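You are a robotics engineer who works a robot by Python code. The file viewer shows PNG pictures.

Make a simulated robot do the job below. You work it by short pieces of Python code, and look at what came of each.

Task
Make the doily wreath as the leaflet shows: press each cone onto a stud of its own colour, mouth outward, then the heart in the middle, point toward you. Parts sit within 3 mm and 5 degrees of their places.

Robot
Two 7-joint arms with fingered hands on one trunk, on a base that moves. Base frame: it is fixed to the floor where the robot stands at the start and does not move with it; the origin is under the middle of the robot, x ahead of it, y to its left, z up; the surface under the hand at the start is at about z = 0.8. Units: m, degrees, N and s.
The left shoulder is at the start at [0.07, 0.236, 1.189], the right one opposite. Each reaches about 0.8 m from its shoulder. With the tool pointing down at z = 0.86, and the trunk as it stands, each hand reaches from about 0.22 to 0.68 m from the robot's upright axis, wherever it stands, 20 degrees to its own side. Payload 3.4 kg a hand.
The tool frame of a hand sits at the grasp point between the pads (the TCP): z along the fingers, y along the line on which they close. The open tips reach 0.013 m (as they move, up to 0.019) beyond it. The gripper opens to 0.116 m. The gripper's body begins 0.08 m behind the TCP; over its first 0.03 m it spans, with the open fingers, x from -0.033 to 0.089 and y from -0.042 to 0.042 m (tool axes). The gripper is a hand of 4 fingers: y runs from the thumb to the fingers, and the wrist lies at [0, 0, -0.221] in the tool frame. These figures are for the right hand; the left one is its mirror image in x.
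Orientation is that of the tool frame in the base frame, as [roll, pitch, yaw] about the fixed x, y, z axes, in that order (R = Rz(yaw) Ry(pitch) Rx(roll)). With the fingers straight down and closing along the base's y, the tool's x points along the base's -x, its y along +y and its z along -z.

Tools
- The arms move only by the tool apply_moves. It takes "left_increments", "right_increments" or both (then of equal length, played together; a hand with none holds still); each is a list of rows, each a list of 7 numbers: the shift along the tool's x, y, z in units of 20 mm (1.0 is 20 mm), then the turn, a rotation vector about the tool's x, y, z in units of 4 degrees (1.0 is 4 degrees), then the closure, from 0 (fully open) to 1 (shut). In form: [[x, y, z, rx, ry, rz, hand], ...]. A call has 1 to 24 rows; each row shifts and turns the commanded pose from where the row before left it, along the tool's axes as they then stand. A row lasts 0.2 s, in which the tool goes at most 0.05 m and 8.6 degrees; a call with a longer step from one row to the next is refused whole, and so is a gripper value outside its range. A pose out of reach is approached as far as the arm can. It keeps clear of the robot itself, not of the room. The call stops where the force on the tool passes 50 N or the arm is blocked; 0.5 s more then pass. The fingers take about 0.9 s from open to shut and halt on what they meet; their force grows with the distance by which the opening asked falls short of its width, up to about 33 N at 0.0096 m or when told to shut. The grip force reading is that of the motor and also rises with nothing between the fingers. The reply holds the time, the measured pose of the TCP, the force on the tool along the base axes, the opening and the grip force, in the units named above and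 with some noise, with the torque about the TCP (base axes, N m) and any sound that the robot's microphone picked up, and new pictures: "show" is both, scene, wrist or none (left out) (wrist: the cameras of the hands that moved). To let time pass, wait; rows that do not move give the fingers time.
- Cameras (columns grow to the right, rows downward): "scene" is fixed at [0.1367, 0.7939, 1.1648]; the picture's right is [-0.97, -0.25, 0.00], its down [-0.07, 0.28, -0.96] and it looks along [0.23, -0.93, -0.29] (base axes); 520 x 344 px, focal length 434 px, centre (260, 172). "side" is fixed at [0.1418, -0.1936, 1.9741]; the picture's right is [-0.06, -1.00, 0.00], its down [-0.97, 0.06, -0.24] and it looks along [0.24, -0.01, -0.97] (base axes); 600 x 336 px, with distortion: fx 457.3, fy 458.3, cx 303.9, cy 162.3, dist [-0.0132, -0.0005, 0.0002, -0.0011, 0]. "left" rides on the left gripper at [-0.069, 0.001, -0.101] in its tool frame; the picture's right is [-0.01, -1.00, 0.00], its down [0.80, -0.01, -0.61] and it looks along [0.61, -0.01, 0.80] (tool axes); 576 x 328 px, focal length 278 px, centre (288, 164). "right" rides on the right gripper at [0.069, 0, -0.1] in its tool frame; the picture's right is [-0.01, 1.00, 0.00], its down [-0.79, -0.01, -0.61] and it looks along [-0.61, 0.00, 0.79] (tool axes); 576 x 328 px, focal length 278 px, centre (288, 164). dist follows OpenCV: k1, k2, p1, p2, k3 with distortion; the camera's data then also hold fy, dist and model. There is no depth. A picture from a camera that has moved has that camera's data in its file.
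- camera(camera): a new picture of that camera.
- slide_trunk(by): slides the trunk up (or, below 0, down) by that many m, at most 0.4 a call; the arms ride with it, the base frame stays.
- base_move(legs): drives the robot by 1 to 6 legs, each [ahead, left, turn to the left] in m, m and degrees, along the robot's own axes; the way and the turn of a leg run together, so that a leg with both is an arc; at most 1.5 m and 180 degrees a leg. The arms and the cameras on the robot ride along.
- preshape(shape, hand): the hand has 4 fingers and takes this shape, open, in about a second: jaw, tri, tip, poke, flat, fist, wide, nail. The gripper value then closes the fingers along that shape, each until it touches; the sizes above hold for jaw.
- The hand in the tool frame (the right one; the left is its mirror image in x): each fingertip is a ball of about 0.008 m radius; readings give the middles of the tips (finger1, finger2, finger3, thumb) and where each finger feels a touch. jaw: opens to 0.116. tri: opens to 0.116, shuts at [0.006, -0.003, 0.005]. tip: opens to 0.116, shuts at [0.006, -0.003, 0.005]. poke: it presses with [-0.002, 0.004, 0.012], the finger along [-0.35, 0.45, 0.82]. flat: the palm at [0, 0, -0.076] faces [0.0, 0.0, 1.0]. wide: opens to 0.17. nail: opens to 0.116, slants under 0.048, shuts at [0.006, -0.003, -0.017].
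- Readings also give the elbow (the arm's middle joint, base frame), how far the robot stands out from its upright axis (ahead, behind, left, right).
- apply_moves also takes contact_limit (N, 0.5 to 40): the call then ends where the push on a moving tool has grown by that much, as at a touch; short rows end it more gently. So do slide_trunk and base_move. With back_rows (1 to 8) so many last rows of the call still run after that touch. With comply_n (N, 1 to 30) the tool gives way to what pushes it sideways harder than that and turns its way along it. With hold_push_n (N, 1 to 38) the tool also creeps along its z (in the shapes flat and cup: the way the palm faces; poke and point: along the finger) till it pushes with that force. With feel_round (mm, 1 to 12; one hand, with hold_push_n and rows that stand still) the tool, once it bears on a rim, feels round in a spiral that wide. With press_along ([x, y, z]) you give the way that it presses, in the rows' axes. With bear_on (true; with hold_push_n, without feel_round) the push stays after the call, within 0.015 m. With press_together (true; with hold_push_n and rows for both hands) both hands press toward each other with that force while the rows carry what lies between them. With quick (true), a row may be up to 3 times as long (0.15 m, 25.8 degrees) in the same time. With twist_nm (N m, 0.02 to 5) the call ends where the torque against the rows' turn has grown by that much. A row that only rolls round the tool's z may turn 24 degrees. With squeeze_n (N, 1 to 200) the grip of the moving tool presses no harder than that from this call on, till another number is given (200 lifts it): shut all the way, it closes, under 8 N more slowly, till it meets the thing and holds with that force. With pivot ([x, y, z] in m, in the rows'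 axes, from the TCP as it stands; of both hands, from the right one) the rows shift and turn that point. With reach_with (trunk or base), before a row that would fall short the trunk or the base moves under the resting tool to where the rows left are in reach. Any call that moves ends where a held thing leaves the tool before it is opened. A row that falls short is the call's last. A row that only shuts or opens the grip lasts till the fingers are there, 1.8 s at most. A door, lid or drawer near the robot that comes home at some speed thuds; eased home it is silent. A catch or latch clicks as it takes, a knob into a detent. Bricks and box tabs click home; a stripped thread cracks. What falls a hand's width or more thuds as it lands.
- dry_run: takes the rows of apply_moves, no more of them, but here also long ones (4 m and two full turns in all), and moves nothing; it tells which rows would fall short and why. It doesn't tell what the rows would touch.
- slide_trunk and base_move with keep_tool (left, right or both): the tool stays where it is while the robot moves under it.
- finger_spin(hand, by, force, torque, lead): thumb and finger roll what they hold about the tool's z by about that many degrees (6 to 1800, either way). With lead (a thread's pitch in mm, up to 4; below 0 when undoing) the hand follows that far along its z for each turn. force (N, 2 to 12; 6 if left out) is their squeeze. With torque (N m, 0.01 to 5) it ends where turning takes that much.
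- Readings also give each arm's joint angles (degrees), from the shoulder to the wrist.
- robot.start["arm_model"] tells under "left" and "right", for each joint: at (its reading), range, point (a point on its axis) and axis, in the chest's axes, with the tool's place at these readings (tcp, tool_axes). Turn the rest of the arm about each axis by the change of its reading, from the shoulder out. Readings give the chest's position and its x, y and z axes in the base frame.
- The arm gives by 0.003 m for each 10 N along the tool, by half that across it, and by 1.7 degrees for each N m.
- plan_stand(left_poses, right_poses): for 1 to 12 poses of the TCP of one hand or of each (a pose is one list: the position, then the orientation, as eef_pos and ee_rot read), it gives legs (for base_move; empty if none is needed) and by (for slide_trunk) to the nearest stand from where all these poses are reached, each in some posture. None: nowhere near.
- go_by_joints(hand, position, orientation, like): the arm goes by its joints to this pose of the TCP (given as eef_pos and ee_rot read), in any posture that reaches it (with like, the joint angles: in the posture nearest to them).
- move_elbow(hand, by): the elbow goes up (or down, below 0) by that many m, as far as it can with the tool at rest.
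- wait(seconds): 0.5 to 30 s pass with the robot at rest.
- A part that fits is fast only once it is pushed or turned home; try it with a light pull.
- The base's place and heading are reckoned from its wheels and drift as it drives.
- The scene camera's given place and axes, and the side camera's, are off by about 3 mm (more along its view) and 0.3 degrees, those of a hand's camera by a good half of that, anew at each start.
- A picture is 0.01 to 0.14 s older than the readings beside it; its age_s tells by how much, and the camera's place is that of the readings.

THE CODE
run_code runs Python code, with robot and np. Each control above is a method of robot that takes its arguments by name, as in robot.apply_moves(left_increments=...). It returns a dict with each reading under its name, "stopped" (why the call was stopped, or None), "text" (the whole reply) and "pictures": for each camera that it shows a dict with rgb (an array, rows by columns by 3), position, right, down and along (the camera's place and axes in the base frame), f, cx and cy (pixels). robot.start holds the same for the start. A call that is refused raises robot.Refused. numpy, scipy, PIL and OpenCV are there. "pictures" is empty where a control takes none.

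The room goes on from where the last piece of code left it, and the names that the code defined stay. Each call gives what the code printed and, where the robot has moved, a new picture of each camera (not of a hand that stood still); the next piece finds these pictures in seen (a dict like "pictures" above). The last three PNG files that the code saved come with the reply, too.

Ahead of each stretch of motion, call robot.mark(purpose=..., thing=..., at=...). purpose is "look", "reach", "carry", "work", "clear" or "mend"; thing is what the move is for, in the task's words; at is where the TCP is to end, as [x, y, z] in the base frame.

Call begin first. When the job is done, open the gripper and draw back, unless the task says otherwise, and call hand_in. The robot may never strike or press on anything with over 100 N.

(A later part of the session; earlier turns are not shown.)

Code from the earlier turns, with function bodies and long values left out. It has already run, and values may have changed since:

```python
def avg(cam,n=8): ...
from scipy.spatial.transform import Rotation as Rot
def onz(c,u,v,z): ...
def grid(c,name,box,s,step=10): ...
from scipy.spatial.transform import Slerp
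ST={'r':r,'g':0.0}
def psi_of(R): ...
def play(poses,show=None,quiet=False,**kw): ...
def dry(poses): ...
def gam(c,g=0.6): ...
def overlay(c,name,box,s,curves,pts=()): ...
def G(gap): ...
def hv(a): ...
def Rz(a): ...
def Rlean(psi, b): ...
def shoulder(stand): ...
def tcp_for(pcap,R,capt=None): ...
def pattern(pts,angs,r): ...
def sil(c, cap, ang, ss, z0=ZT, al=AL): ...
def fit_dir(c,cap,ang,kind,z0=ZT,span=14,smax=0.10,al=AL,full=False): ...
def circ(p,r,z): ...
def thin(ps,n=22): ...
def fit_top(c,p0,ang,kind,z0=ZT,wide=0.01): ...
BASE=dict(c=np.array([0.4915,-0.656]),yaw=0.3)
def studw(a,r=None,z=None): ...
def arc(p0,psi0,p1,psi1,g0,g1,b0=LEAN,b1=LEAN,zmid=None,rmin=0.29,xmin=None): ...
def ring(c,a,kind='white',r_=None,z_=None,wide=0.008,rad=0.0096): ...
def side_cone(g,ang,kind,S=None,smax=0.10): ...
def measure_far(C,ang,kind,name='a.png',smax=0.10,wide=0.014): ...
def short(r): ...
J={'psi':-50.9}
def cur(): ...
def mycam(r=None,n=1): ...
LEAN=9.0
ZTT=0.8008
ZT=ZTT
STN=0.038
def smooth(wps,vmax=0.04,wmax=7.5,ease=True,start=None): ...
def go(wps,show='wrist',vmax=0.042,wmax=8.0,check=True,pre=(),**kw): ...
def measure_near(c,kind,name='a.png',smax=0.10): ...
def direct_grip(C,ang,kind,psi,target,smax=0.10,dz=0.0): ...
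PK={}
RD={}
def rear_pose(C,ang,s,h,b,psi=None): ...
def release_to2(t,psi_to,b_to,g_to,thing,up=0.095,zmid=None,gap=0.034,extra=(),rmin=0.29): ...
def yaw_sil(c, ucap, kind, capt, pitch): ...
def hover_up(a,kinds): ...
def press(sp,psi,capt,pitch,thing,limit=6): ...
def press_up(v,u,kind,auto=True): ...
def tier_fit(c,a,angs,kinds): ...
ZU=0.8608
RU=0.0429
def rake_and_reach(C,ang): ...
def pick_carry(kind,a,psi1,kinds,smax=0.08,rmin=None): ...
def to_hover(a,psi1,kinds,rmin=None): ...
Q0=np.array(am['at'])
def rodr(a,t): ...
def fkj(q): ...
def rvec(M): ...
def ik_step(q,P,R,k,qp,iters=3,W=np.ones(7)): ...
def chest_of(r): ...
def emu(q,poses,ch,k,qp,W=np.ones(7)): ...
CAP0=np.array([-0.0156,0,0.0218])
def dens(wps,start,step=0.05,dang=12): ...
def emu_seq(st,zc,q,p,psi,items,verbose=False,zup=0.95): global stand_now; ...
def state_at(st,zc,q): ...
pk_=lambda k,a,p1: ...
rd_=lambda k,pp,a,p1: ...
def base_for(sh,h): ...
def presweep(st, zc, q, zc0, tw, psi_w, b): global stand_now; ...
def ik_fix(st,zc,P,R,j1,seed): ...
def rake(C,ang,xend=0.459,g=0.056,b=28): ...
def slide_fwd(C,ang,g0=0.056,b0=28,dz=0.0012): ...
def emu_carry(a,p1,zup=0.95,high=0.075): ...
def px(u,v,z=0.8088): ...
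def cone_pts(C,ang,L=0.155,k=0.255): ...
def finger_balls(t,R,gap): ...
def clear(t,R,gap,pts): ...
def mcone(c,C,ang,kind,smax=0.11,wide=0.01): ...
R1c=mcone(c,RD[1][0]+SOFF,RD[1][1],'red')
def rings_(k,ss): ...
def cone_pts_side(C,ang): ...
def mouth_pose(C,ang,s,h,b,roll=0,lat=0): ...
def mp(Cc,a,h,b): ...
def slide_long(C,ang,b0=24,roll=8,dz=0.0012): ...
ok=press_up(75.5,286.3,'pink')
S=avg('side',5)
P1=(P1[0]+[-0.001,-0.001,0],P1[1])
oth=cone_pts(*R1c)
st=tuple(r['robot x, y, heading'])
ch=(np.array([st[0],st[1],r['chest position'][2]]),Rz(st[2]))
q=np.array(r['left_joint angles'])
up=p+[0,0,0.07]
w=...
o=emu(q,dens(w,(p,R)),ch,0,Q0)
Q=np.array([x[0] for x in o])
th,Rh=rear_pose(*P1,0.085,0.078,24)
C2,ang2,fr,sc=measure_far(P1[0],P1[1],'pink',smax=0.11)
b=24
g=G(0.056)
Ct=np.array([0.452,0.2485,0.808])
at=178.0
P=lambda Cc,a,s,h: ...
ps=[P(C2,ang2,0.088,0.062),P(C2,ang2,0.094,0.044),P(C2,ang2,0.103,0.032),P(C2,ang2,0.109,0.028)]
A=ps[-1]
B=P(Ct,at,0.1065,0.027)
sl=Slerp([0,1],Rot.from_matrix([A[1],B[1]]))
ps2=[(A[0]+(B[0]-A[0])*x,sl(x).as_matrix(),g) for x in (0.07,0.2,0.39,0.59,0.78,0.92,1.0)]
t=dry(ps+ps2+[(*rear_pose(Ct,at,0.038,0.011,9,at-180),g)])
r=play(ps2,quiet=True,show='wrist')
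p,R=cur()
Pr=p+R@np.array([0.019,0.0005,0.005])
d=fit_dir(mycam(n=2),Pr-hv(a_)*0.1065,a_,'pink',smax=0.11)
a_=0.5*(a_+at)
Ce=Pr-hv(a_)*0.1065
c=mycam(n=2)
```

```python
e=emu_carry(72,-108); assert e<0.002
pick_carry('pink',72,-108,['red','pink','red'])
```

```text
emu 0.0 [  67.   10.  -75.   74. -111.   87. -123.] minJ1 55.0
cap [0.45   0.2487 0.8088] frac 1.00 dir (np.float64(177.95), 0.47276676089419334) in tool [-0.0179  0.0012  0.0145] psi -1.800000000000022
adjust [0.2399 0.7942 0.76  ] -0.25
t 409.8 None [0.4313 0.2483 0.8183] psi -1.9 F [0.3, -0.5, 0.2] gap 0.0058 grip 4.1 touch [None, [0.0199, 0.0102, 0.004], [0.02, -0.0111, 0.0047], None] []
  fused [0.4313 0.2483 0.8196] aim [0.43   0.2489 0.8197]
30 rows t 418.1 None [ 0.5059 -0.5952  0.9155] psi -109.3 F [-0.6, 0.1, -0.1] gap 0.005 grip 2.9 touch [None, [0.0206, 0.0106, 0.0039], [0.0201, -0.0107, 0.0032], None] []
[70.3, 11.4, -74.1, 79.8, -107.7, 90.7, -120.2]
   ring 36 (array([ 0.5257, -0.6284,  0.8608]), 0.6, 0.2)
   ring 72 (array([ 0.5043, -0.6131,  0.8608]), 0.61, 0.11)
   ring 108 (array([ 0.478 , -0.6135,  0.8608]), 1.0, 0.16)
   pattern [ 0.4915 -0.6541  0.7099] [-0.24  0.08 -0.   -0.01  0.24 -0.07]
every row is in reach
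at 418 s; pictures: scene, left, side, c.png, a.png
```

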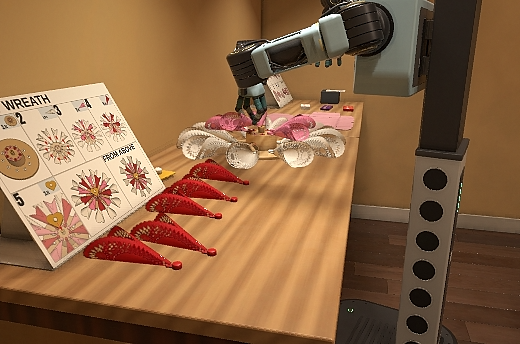

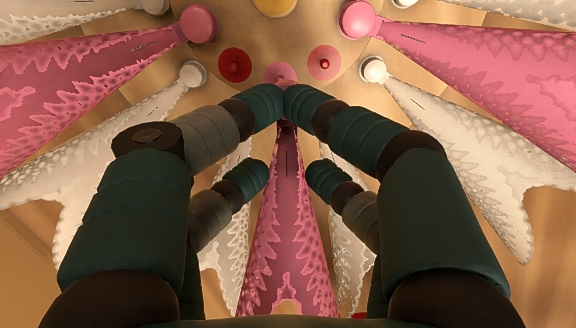

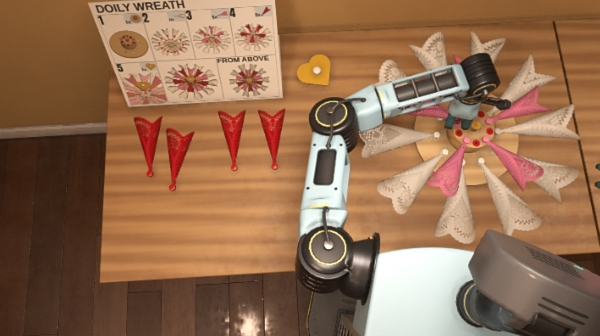

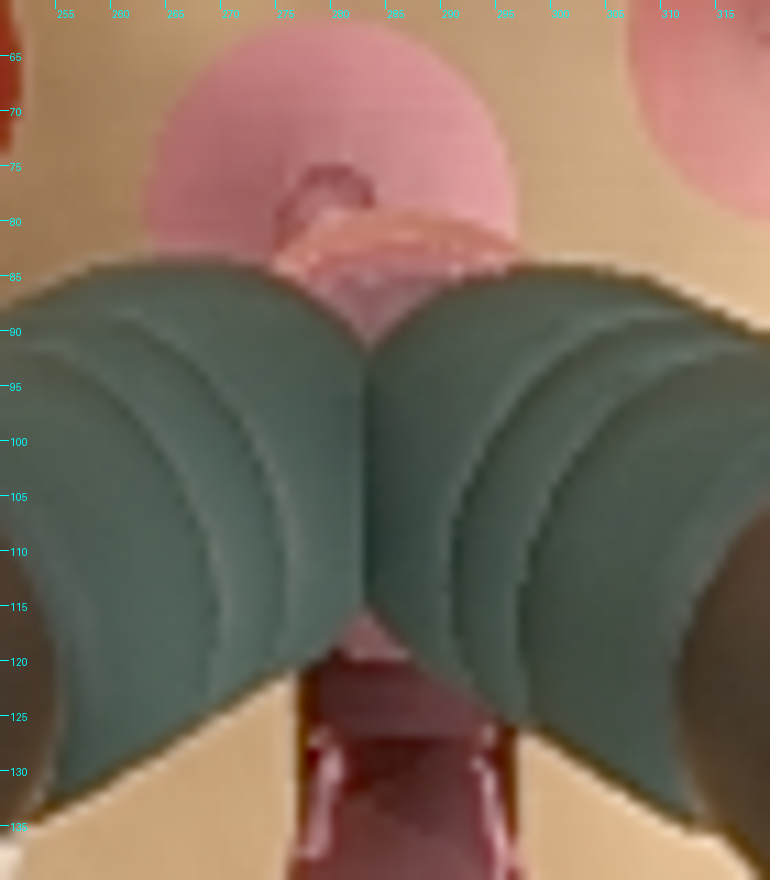

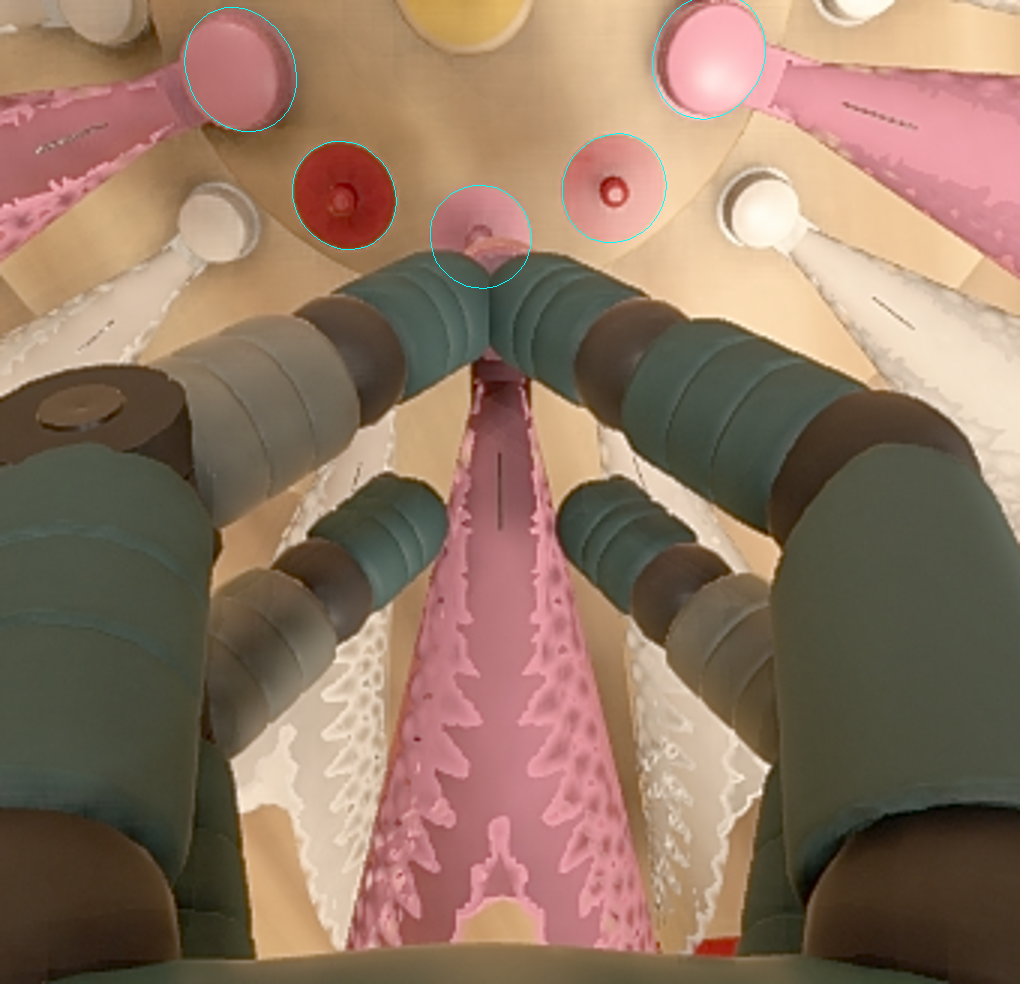

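```python
BASE['c']=0.5*(BASE['c']+np.array(J['x'][:2]))
ok=press_up(78.8,286.4,'pink'); print(ok)
S=avg('side',5); SOFF=np.array([-0.002,-0.003,0])
for k in (1,2,3,4):
    C,a=side_cone(RD[k][0],RD[k][1],'red',S,smax=0.11); RD[k]=(C-SOFF,a)
for k in (2,1,3,4):
    oth=np.vstack([cone_pts(RD[j][0],RD[j][1]) for j in RD if j!=k and (k==2 or j!=2)])
    print(k,clear(*rear_pose(RD[k][0],RD[k][1],0.038,0.011,9),0.036,oth))
r=ST['r']; st=tuple(r['robot x, y, heading']); zc=r['chest position'][2]; q=np.array(r['left_joint angles']); p,R=cur()
O=SOFF
res=emu_seq(st,zc,q,p,J['psi'],[rd_(2,180,180,0),rd_(1,180,108,-72),rd_(3,180,36,216)],True)
res=emu_seq(st,zc,q,p,J['psi'],[rd_(2,180,108,-72),rd_(1,180,180,0),rd_(3,180,252,72)],True)
# room for the fingers between two pink cones on the upper tier
c0=np.array([*BASE['c'],0]); pk2=np.vstack([cone_pts(c0+hv(a)*RU,a)+[0,0,ZU-ZTT] for a in (144,216)])
Rp=Rlean(0,7.7); t=tcp_for(c0+hv(180)*RU+[0,0,ZU],Rp,CAP0)
for g_ in (0.018,0.024,0.027,0.03): print(g_,clear(t,Rp,g_,pk2))
```

```text
capt [-0.0146  0.0005  0.0214] 7.7 yaw 0.949999999999477 0.3999810833960059
t 421.0 stopped in row 11 (left hand): the force on the tool changed by as much as was asked; the commanded pose now lies on the row's line, as far along as the tool got [ 0.5081 -0.5963  0.8844] psi -108.3 F [0.3, -1.3, 0.6] gap 0.0048 grip 5.8 touch [None, [0.02, 0.0089, 0.0037], [0.0202, -0.011, 0.004], None] []
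   cap-stud mm [-1.1423  0.1364  5.2778]
t 425.0 stop stopped in row 3 (left hand): it sank and bears again, or is held from two sides; the commanded pose is now the measured one pos [ 0.5091 -0.5973  0.8822] rot [-179.0, 8.9, 71.3] psi -108.7 F [-2.1, 0.7, 2.8] T [-0.04, 0.02, 0.02] gap 0.0043 grip 6.2
  tips [[-0.0191, 0.0075, 0.004], [0.0187, 0.0143, 0.0041], [0.0198, -0.0163, 0.0047], [-0.0193, -0.004, 0.0038]] q [67.7, 10.9, -75.6, 75.7, -108.0, 86.5, -122.9] chest [0.0427, -0.4473, 1.1914]
  >> left_touch: [-, [0.0203, 0.0094, 0.0045], [0.02, -0.0113, 0.0042], -]
  >> left joints allow a turn about the tool's z of: [50.0, -320.0]
  >> the left tool went since the first touch: [0.0004, -0.0002, -0.0036]
  >> heard: snap
  >> stopped in row 3 (left hand): it sank and bears again, or is held from two sides; the commanded pose is now the measured one
True
side {'p': array([0.4264, 0.192 , 0.808 ]), 'frac': 1.0} (np.float64(0.34999999999999964), 0.5)
side {'p': array([0.3862, 0.1327, 0.808 ]), 'frac': 1.0} (np.float64(-9.625), 0.5)
side {'p': array([ 0.4294, -0.028 ,  0.808 ]), 'frac': 1.0} (np.float64(-0.125), 0.5)
side {'p': array([ 0.4264, -0.1342,  0.808 ]), 'frac': 0.9857142857142858} (np.float64(0.25), 0.5)
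2 [79.7 28.6 75.2 17.8]
1 [149.7 230.7 137.8 223. ]
3 [ 52.1 117.   35.  110.2]
4 [69.6 50.9 65.9 36.7]
red 180 err 0.0000 0.0000 marg 20 0 [ 42 104 -85  82 -74  59  69] [  67   -6  -82   75 -123   94    3]
red 108 err 0.0000 0.0000 marg 3 8 [ 33  89 -70  49 -70  70  61] [  62   12  -75   87 -119   90  -77]
red 36 err 0.0000 0.0325 marg 4 0 [ 14 100 -50 103 -84  61 108] [  53  -19  -23   48 -164  103  172]
red 108 err 0.0000 0.0000 marg 20 10 [ 42 104 -85  82 -74  59  69] [  64   12  -77   87 -117   88  -77]
red 180 err 0.0000 0.0000 marg 13 1 [ 35  89 -72  49 -70  70  61] [  67   -5  -83   75 -122   94    3]
red 252 err 0.0000 0.0813 marg 1 0 [ 24  99 -59 103 -85  63 109] [  74  -23  -82   27 -115   91   54]
0.018 [0.6 0.6 8.3 8.3]
0.024 [0.2 0.2 6.  6. ]
0.027 [0.1 0.1 4.9 4.9]
0.03 [0.1 0.1 3.9 3.9]
at 425 s; pictures: scene, left, side
```

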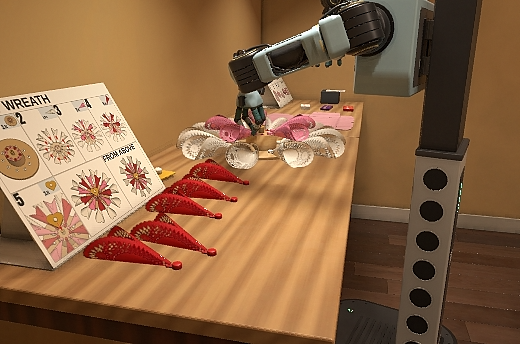

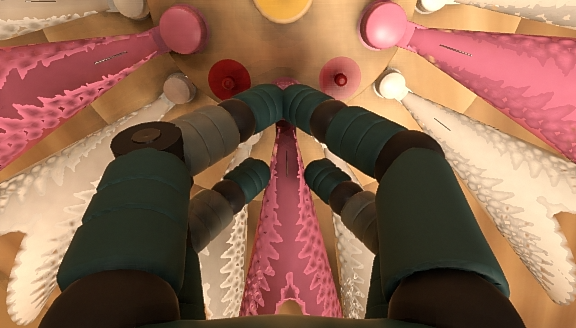

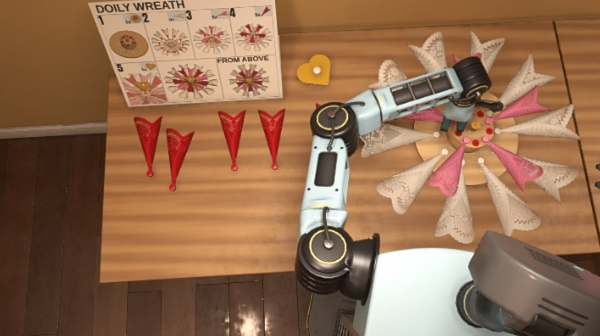

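```python
q=np.array(ST['r']['left_joint angles']); p,R=cur()
o=emu(q,dens([(p+[0,0,0.035],R)],(p,R)),(np.array([st[0],st[1],zc]),Rz(st[2])),0,Q0); ql=o[-1][0]
for dz in (0,0.025,0.04):
    print('dz',dz); res,q2,p2,psi2=emu_seq(st,zc+dz,ql,p+[0,0,0.035+dz],J['psi'],[rd_(2,180,108,-72),rd_(1,180,180,0)],True)
    if dz==0.025: keep=(q2,zc+dz)
q2,z2=keep
for D in ((0.039,-0.58,-15),(0.0,-0.60,-25),(0.0,-0.63,-25),(-0.03,-0.63,-31)):
    p2,psi2=state_at(D,z2,q2); print(D,shoulder(D),p2,psi2)
    emu_seq(D,z2,q2,p2,psi2,[rd_(3,180,252,72),rd_(4,180,324,144),rd_(5,180,36,216)],True)
```

```text
dz 0
red 108 err 0.0000 0.0000 marg 20 10 [ 42 104 -85  82 -74  59  69] [  64   12  -77   87 -117   88  -77]
red 180 err 0.0000 0.0000 marg 13 1 [ 35  89 -72  49 -70  70  61] [  67   -5  -83   75 -122   93    3]
dz 0.025
red 108 err 0.0000 0.0000 marg 23 13 [ 39 101 -86  79 -73  56  68] [  62   12  -78   85 -119   85  -77]
red 180 err 0.0000 0.0000 marg 16 2 [ 33  85 -72  44 -69  68  59] [  64   -6  -83   73 -126   92    2]
dz 0.04
red 108 err 0.0000 0.0000 marg 24 15 [ 37  98 -86  77 -72  54  68] [  61   12  -79   84 -120   83  -78]
red 180 err 0.0000 0.0000 marg 18 4 [ 32  82 -72  40 -68  67  57] [  62   -6  -83   72 -127   90    1]
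(0.039, -0.58, -15) [ 0.1652 -0.3678  0.    ] [ 0.4281 -0.7904  0.9513] -0.4001850133131851
red 252 err 0.0000 0.0000 marg 4 1 [ 25  95 -67  74 -73  61  80] [  62    4  -77   75 -123  100   64]
red 324 err 0.0000 0.0000 marg 3 1 [ 23  97 -63  96 -84  59 103] [  63    2  -66   55 -122   99  116]
red 36 err 0.0000 0.0303 marg 4 0 [  16   85  -46  110 -101   72  121] [  36    4  -27   81 -152  112  172]
(0.0, -0.6, -25) [ 0.1611 -0.413   0.    ] [ 0.3467 -0.8748  0.9513] -10.400185013313184
red 252 err 0.0000 0.0000 marg 5 1 [ 33  97 -87  59 -54  58  65] [  57   21  -68   86 -125  102   64]
red 324 err 0.0000 0.0003 marg 2 1 [ 21 104 -74  87 -66  51  90] [  57   19  -57   66 -123  102  116]
red 36 err 0.0000 0.0312 marg 3 0 [  8 101 -51 106 -85  55 113] [-66 147  29  86 -46  46 172]
(0.0, -0.63, -25) [ 0.1611 -0.443   0.    ] [ 0.3467 -0.9048  0.9513] -10.400185013313184
red 252 err 0.0000 0.0000 marg 5 2 [ 34  92 -90  47 -49  61  57] [  55   27  -67   92 -124  103   64]
red 324 err 0.0000 0.0000 marg 2 2 [ 25 103 -78  81 -63  52  83] [  55   25  -56   73 -121  102  116]
red 36 err 0.0000 0.0238 marg 3 0 [ 12 103 -57 103 -82  53 107] [  30   24  -19   90 -140  112  172]
(-0.03, -0.63, -31) [ 0.1498 -0.4608  0.    ] [ 0.2861 -0.9395  0.9513] -16.400185013313187
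red 252 err 0.0000 0.0000 marg 6 4 [  36   87 -109   31  -27   64   46] [  54   36  -65   93 -122  101   63]
red 324 err 0.0000 0.0000 marg 5 3 [ 32 104 -90  74 -55  52  77] [  53   33  -52   73 -121  102  114]
red 36 err 0.0000 0.0000 marg 4 1 [ 14 106 -64  98 -73  49 101] [-60 146  16  88 -38  43 168]
at 425 s; pictures: none, as the robot has not moved
```

```python
def to_red(k,gap_rel,prev,rmin=0.33):
    C,ang=RD[k][0]+SOFF,RD[k][1]; psi=ang+180
    t,Rg=rear_pose(C,ang,STN,0.011,LEAN,psi)
    r=release_to2(t+[0,0,0.075],psi,LEAN,G(0.036),(prev,'red cone'),up=0.072,zmid=0.935,gap=gap_rel,rmin=rmin,extra=[(t+[0,0,0.045],Rg,G(0.036))])
    print(r['left_joint angles']); return C,ang,psi
def grip_red(C,ang,psi,a,psi1):
    tgt=tcp_for(studw(a,RU,ZU),Rlean(psi1,7.7),CAP0)
    J['psi']=direct_grip(C,ang,'red',psi,tgt,smax=0.09)
C,ang,psi=to_red(2,0.032,'pink cone')
Cm,am_,fr,sc=measure_far(C,ang,'red',smax=0.09)
```

```text
38 rows t 435.9 None [0.4036 0.13   0.8628] psi 170.3 F [-0.1, 0.4, 0.2] gap 0.0352 grip 0.1 touch [None, None, None, None] []
[44.8, 110.2, -82.4, 86.3, -74.3, 64.8, 68.2]
hand {'p': array([0.3828, 0.1297, 0.808 ]), 'frac': 1.0} (np.float64(-10.625), 0.4983066146928682) shift [-1.4  0.   0. ]
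at 436 s; pictures: scene, left, side, a.png
```

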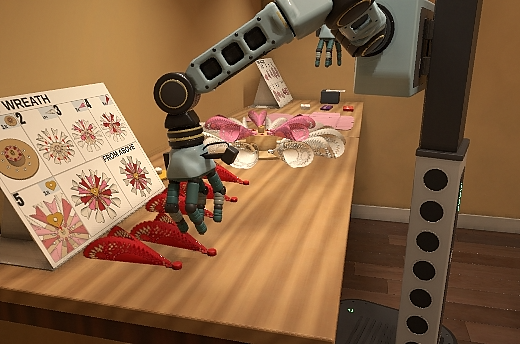

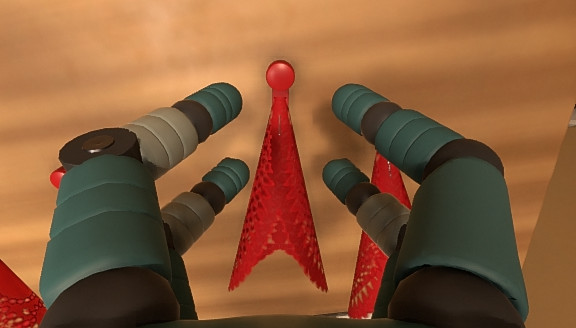

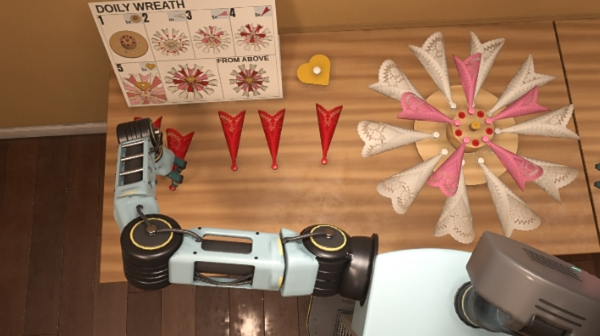

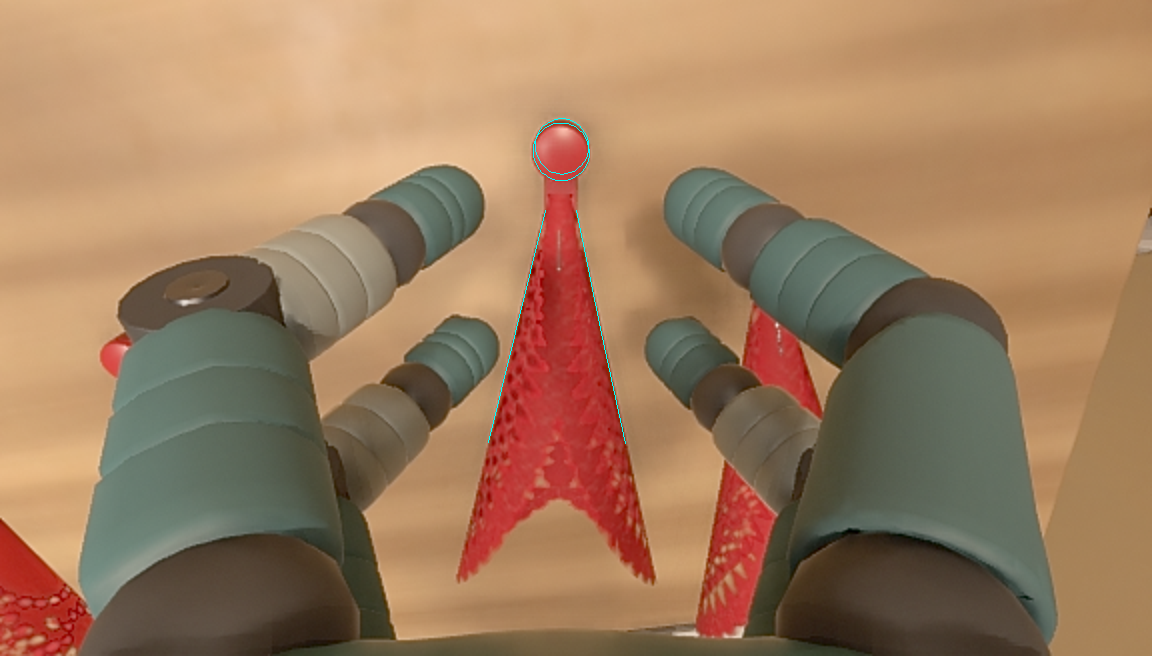

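```python
def hover_up(a,kinds):
    c=mycam(n=3); J.update(c=c,a=a)
    grid(gam(c),'c.png',(250,60,320,140),11,5)
    own=ring(c,a,'red',RU,ZU,rad=0.0097); print('   own ring',own and (own['p'],round(float(own['frac']),2),round(own['rms'],2)))
    pts=[];As=[]
    for b in (a-72,a+72):
        f=ring(c,b,'red',RU,ZU,rad=0.0097); print('   ring',b,f and (f['p'],round(float(f['frac']),2),round(f['rms'],2)))
    for b in (a-36,a+36):
        f=fit_top(c,studw(b,RU,ZU),b,'pink',z0=ZU,wide=0.006); print('   cap',b,f)
        if f['frac']>0.7: pts.append(f['p']);As.append(b)
    x,e=pattern(pts,As,RU) if len(pts)==2 else (np.array([*BASE['c'],BASE['yaw']]),0)
    pp=np.array([*(x[:2]+hv(a+x[2])[:2]*RU),ZU]); print('   from caps',x,e,pp)
    good=own is not None and own['frac']>0.45 and own['rms']<0.3
    J.update(sp=own['p'] if good else pp,x=x)
    overlay(gam(c),'a.png',(120,0,460,328),3,[circ(J['sp'],0.0097,ZU)]+[circ(p_,0.008,ZU+0.008) for p_ in pts])
grip_red(C,ang,psi,108,-72)
e=emu_carry(108,-72); assert e<0.002
to_hover(108,-72,None)
```

```text
hand {'p': array([0.3828, 0.1297, 0.808 ]), 'frac': 1.0} (np.float64(-10.625), 0.4983430347048243) shift [-1.4  0.   0. ]
t 440.1 None [0.4034 0.1247 0.8206] psi 169.1 F [-0.2, 0.3, 0.2] gap 0.0022 grip 6.1 touch [None, [0.0202, 0.0106, 0.0034], [0.0195, -0.0101, 0.0035], None] []
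  fused [0.4034 0.1247 0.8199] aim [0.4026 0.1265 0.8197]
emu 0.0 [  65.   12.  -77.   87. -117.   88.  -76.] minJ1 44.0
38 rows t 449.8 None [ 0.474  -0.5976  0.9144] psi -72.6 F [0.3, 0.2, -0.6] gap 0.0036 grip 6.2 touch [None, [0.0198, 0.0109, 0.0057], [0.0203, -0.01, 0.0043], None] []
[70.1, 13.2, -77.3, 90.4, -111.6, 90.3, -74.4]
   own ring (array([ 0.4774, -0.6134,  0.8608]), 0.47, 0.14)
   ring 36 (array([ 0.5255, -0.6289,  0.8608]), 0.74, 0.25)
   ring 180 (array([ 0.4486, -0.6549,  0.8608]), 0.78, 0.23)
   cap 72 {'p': array([ 0.5018, -0.6148,  0.8688]), 'frac': 0.7714285714285715}
   cap 144 {'p': array([ 0.4573, -0.6318,  0.8688]), 'frac': 0.8}
   from caps [ 0.4919 -0.6557  2.8435] [-1.28 -0.49  1.28  0.49] [ 0.4766 -0.6156  0.8608]
every row is in reach
at 450 s; pictures: scene, left, side, b.png, c.png, a.png
```

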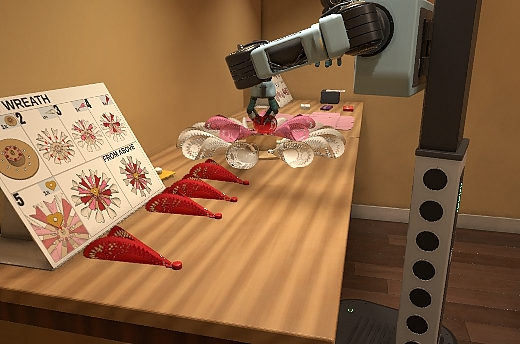

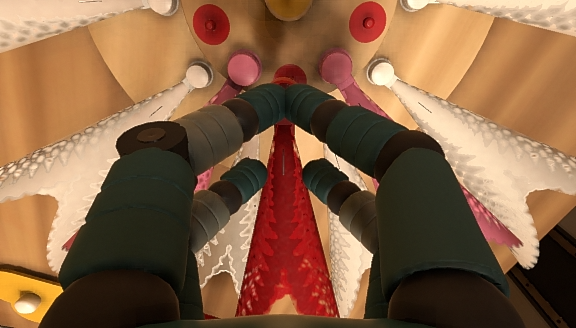

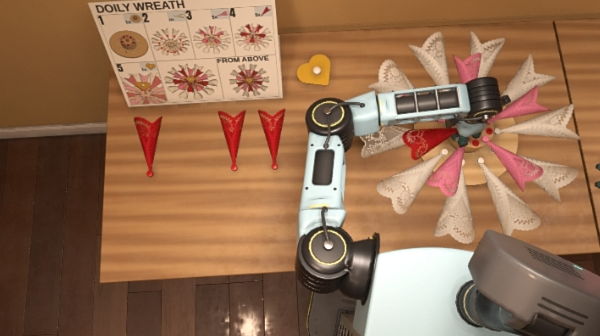

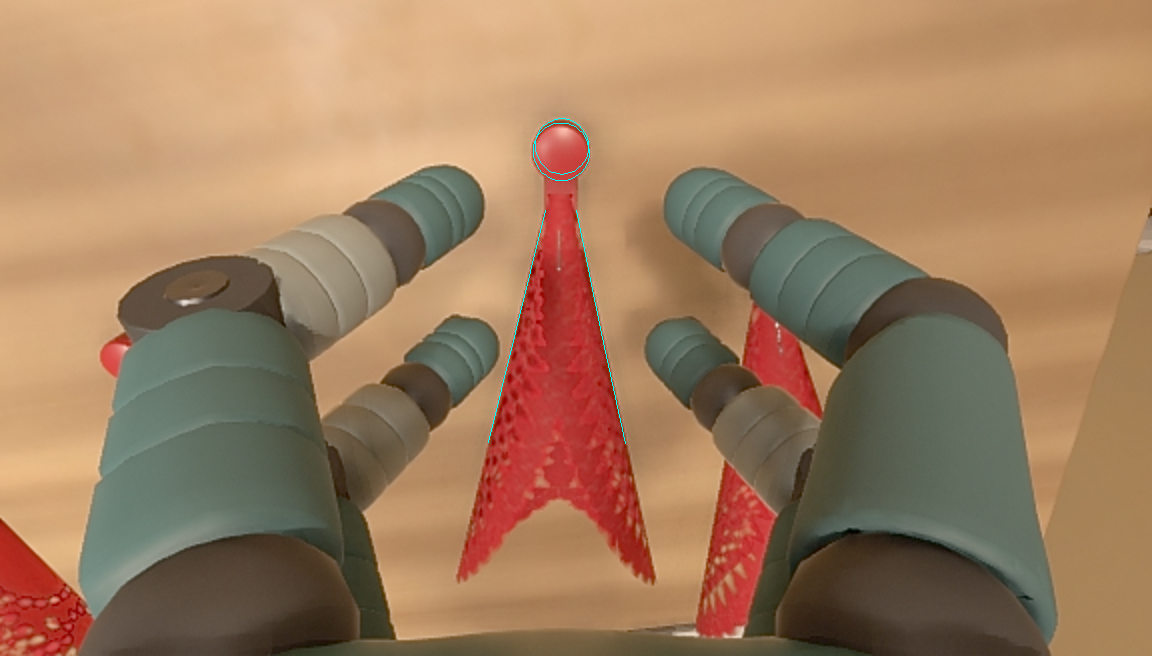

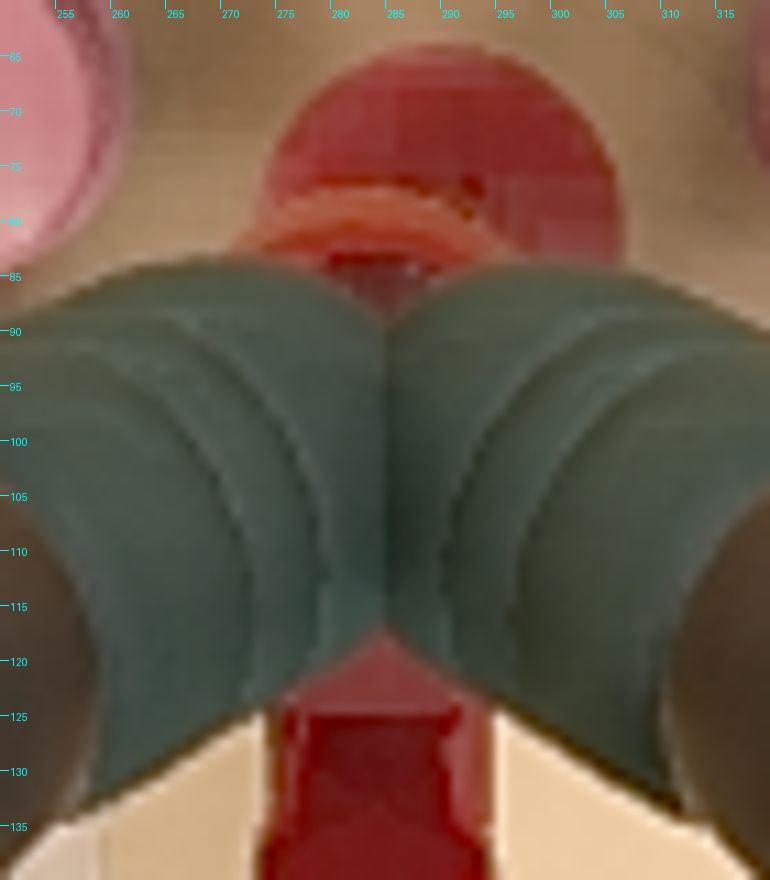

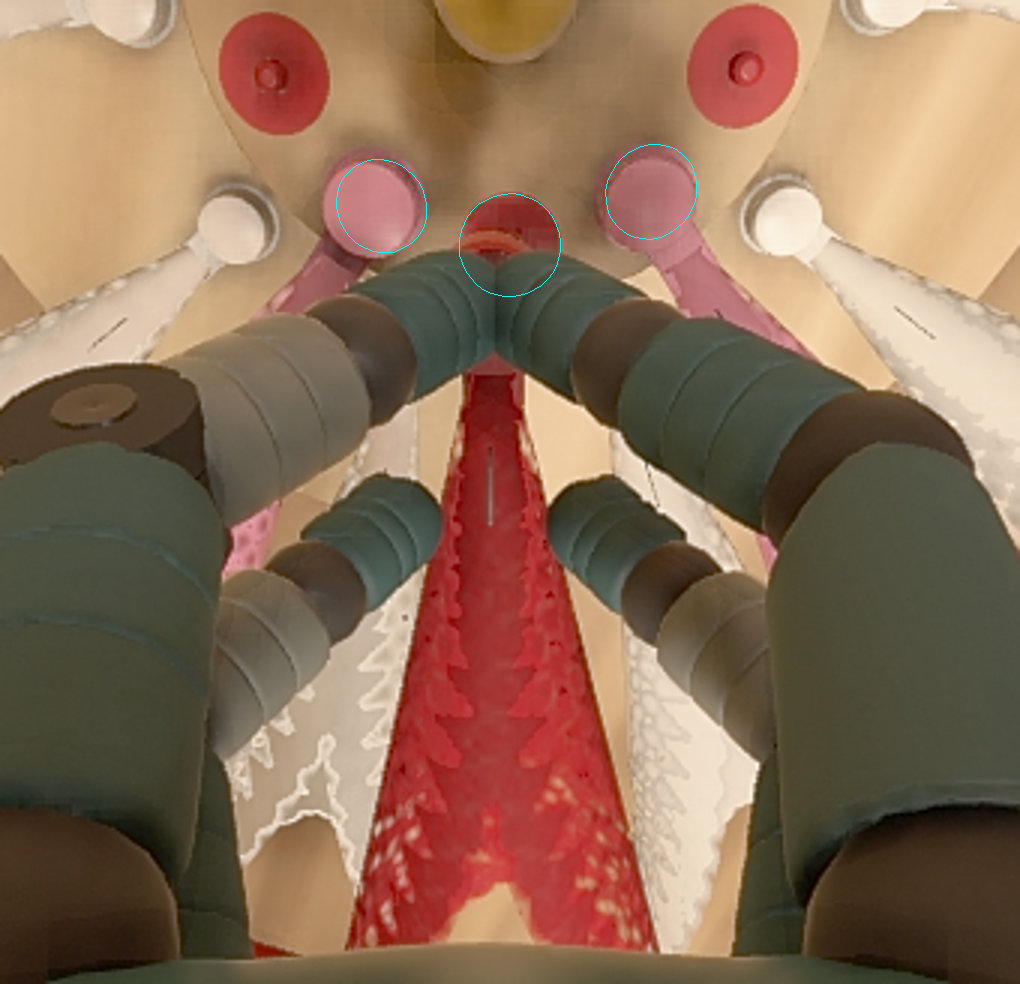

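```python
J['sp']=np.array([0.47745,-0.6136,ZU]); BASE['c']=np.array([0.4914,-0.6544])
ok=press_up(76.5,283.7,'red'); print(ok)
```

```text
capt [-0.0156  0.0017  0.0217] 7.7 yaw 1.199999999999477 0.3999984599621722
t 452.8 stopped in row 11 (left hand): the force on the tool changed by as much as was asked; the commanded pose now lies on the row's line, as far along as the tool got [ 0.4712 -0.5954  0.8837] psi -72.5 F [-0.7, -1.5, -1.5] gap 0.0034 grip 6.4 touch [None, [0.0218, 0.01, 0.0066], [0.0213, -0.0099, 0.0058], None] ['heard: snap']
   cap-stud mm [0.9    1.2239 4.562 ]
True
at 453 s; pictures: scene, left, side
```

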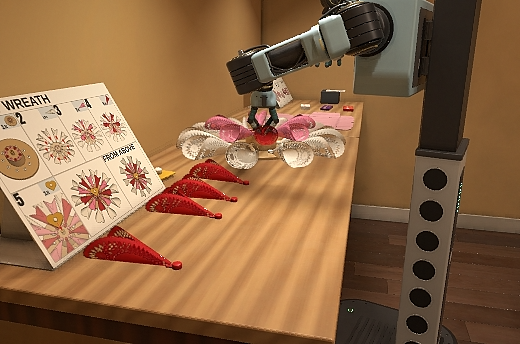

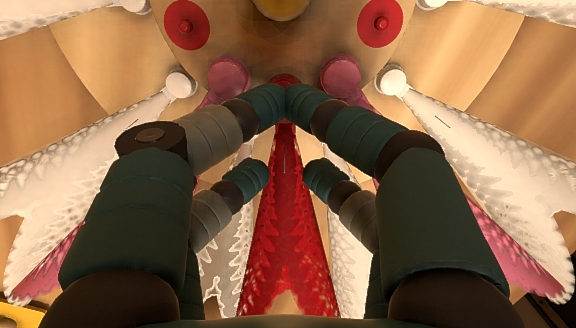

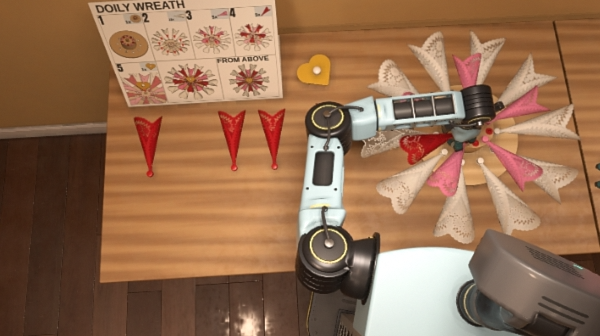

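```python
SNAPS={}
def release_to2(t,psi_to,b_to,g_to,thing,up=0.095,zmid=None,gap=0.034,extra=(),rmin=0.29):
    p,R=cur(); robot.mark(purpose='clear',thing=thing[0],at=list(map(float,p+[0,0,0.03])))
    b0=np.degrees(np.arcsin(-R[2,0])); top=p+[0,0,up]
    wps=[(p+[0,0,up*0.8],R,G(gap))]+arc(top,J['psi'],t,psi_to,G(gap),g_to,b0=b0,b1=b_to,zmid=zmid,rmin=rmin)+list(extra)
    tx=dry(thin(smooth(wps,start=(p+[0,0,0.03],R,G(gap))),23))
    if 'every row' not in tx: print('DRY',tx); raise RuntimeError('out of reach')
    r=play([(p,R,G(gap))]+[(p+[0,0,h],R,G(gap)) for h in (0.008,0.03)],quiet=True); short(r)
    SNAPS[J['a']]=mycam(n=1)
    robot.mark(purpose='reach',thing=thing[1],at=list(map(float,t)))
    r=go(wps,check=False); J['psi']=psi_to; return r
C,ang,psi=to_red(1,0.029,'red cone')
Cm,am_,fr,sc=measure_far(C,ang,'red',smax=0.09)
c=SNAPS[108]; overlay(gam(c),'c.png',(140,0,440,328),3,[circ(J['sp'],0.008,ZU+0.008),circ(J['sp'],0.0097,ZU)]+sil(c,J['sp'],108.7,np.array([0.02,0.08,0.14]),ZU))
```

```text
t 454.6 None [ 0.4713 -0.5954  0.9138] psi -72.5 F [0.5, -0.1, 0.3] gap 0.0309 grip 0.0 touch [None, None, None, None] []
34 rows t 463.9 None [0.4471 0.1889 0.8649] psi -179.7 F [1.1, -0.5, -0.4] gap 0.0365 grip 0.0 touch [None, None, None, None] []
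[44.5, 95.7, -75.9, 56.3, -72.1, 74.6, 62.9]
hand {'p': array([0.4226, 0.188 , 0.808 ]), 'frac': 1.0} (np.float64(-0.025000000000000355), 0.49887260914903525) shift [-1.8 -1.   0. ]
at 464 s; pictures: scene, left, side, a.png, c.png
```

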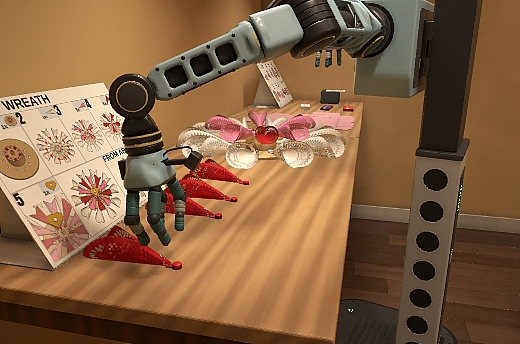

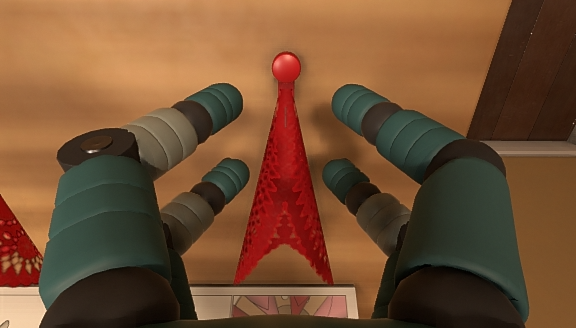

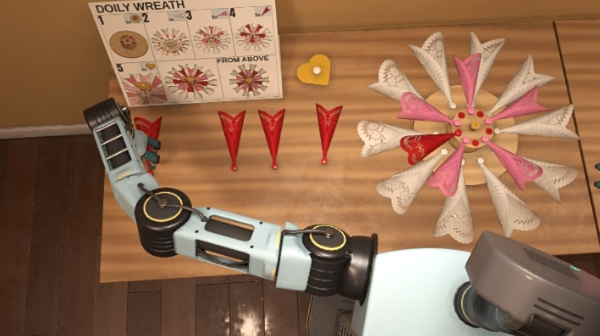

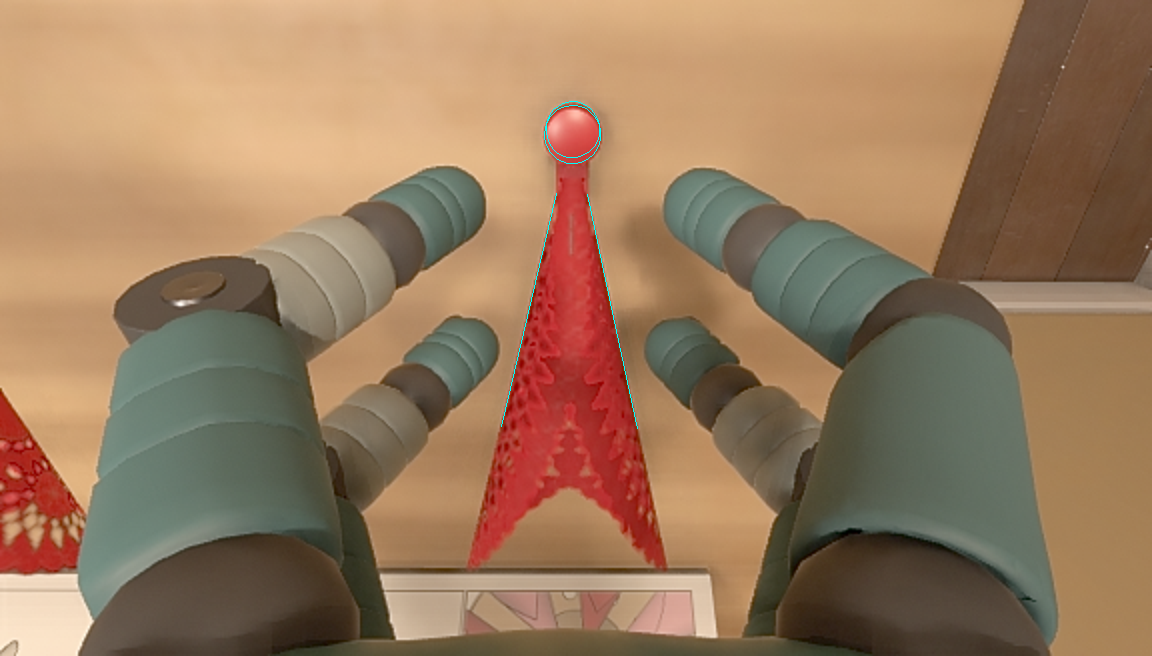

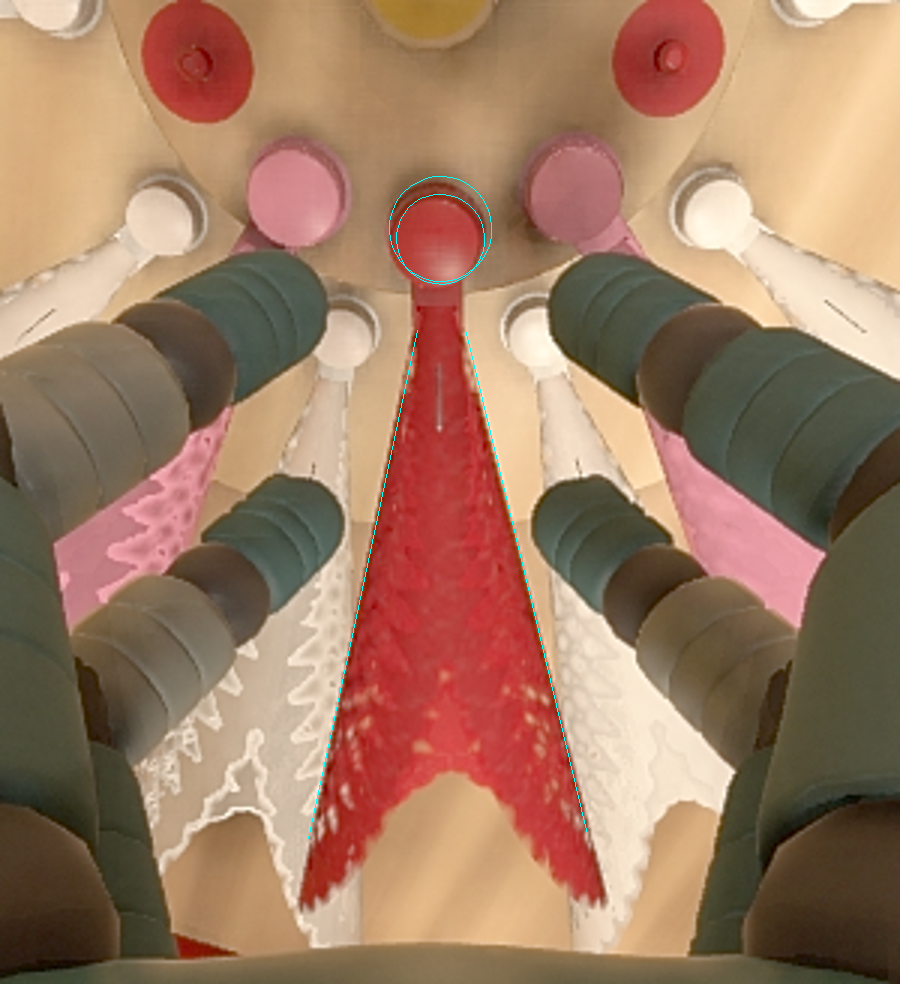

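```python
def hover_up(a,kinds):
    c=mycam(n=3); J.update(c=c,a=a)
    grid(gam(c),'c.png',(250,60,320,140),11,5)
    own=ring(c,a,'red',RU,ZU,rad=0.0097); print('   own ring',own and (own['p'],round(float(own['frac']),2),round(own['rms'],2)))
    est=[]
    for b,k in ((a-72,'red'),(a+72,'red'),(a-36,'pink'),(a+36,'pink')):
        f=ring(c,b,k,RU,ZU,rad=0.0097)
        if f: 
            e_=f['p']-hv(b+BASE['yaw'])*RU+hv(a+BASE['yaw'])*RU; print('   ring',b,k,round(float(f['frac']),2),round(f['rms'],2),'->',e_)
    J.update(sp=own['p'] if own else studw(a,RU,ZU))
    overlay(gam(c),'a.png',(120,0,460,328),3,[circ(J['sp']-hv(a+BASE['yaw'])*RU+hv(b+BASE['yaw'])*RU,0.0097,ZU) for b in range(0,360,36)])
grip_red(C,ang,psi,180,0)
e=emu_carry(180,0); assert e<0.002
to_hover(180,0,None)
```

```text
hand {'p': array([0.4226, 0.188 , 0.808 ]), 'frac': 1.0} (np.float64(-0.025000000000000355), 0.49889525821118436) shift [-1.8 -1.   0. ]
t 467.5 None [0.4416 0.1893 0.8168] psi 179.8 F [-0.5, 0.4, -0.1] gap 0.0071 grip 6.1 touch [[-0.0156, 0.009, 0.0132], [0.02, 0.0118, 0.0035], [0.0207, -0.0104, 0.0028], [-0.0161, -0.0057, 0.0123]] []
  fused [0.4416 0.1893 0.8175] aim [0.4426 0.1885 0.8197]
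emu 0.0 [  68.   -5.  -84.   76. -120.   93.    4.] minJ1 44.0
t 469.2 stopped in row 7 (left hand): the held thing left the tool; the commanded pose is now the measured one [0.4417 0.1897 0.8876] psi -179.9 F [0.4, 0.6, -0.2] gap 0.0074 grip 5.5 touch [None, [0.0198, 0.0091, 0.0022], [0.0196, -0.0096, 0.0025], None] []
31 rows t 477.4 None [ 0.4264 -0.6552  0.9127] psi -1.3 F [-0.3, 0.1, 0.5] gap 0.0083 grip 3.2 touch [None, [0.0203, 0.0105, 0.0032], [0.0206, -0.0085, 0.0029], None] []
[80.0, -4.4, -90.0, 79.6, -107.6, 90.0, 7.5]
   own ring (array([ 0.4488, -0.6504,  0.8608]), 0.65, 0.18)
   ring 108 red 0.35 0.2 -> [ 0.4495 -0.6482  0.8608]
   ring 252 red 0.6 0.18 -> [ 0.4492 -0.6502  0.8608]
   ring 144 pink 0.76 0.11 -> [ 0.4489 -0.6505  0.8608]
   ring 216 pink 0.82 0.11 -> [ 0.4489 -0.6503  0.8608]
every row is in reach
at 477 s; pictures: scene, left, side, b.png, c.png, a.png
```

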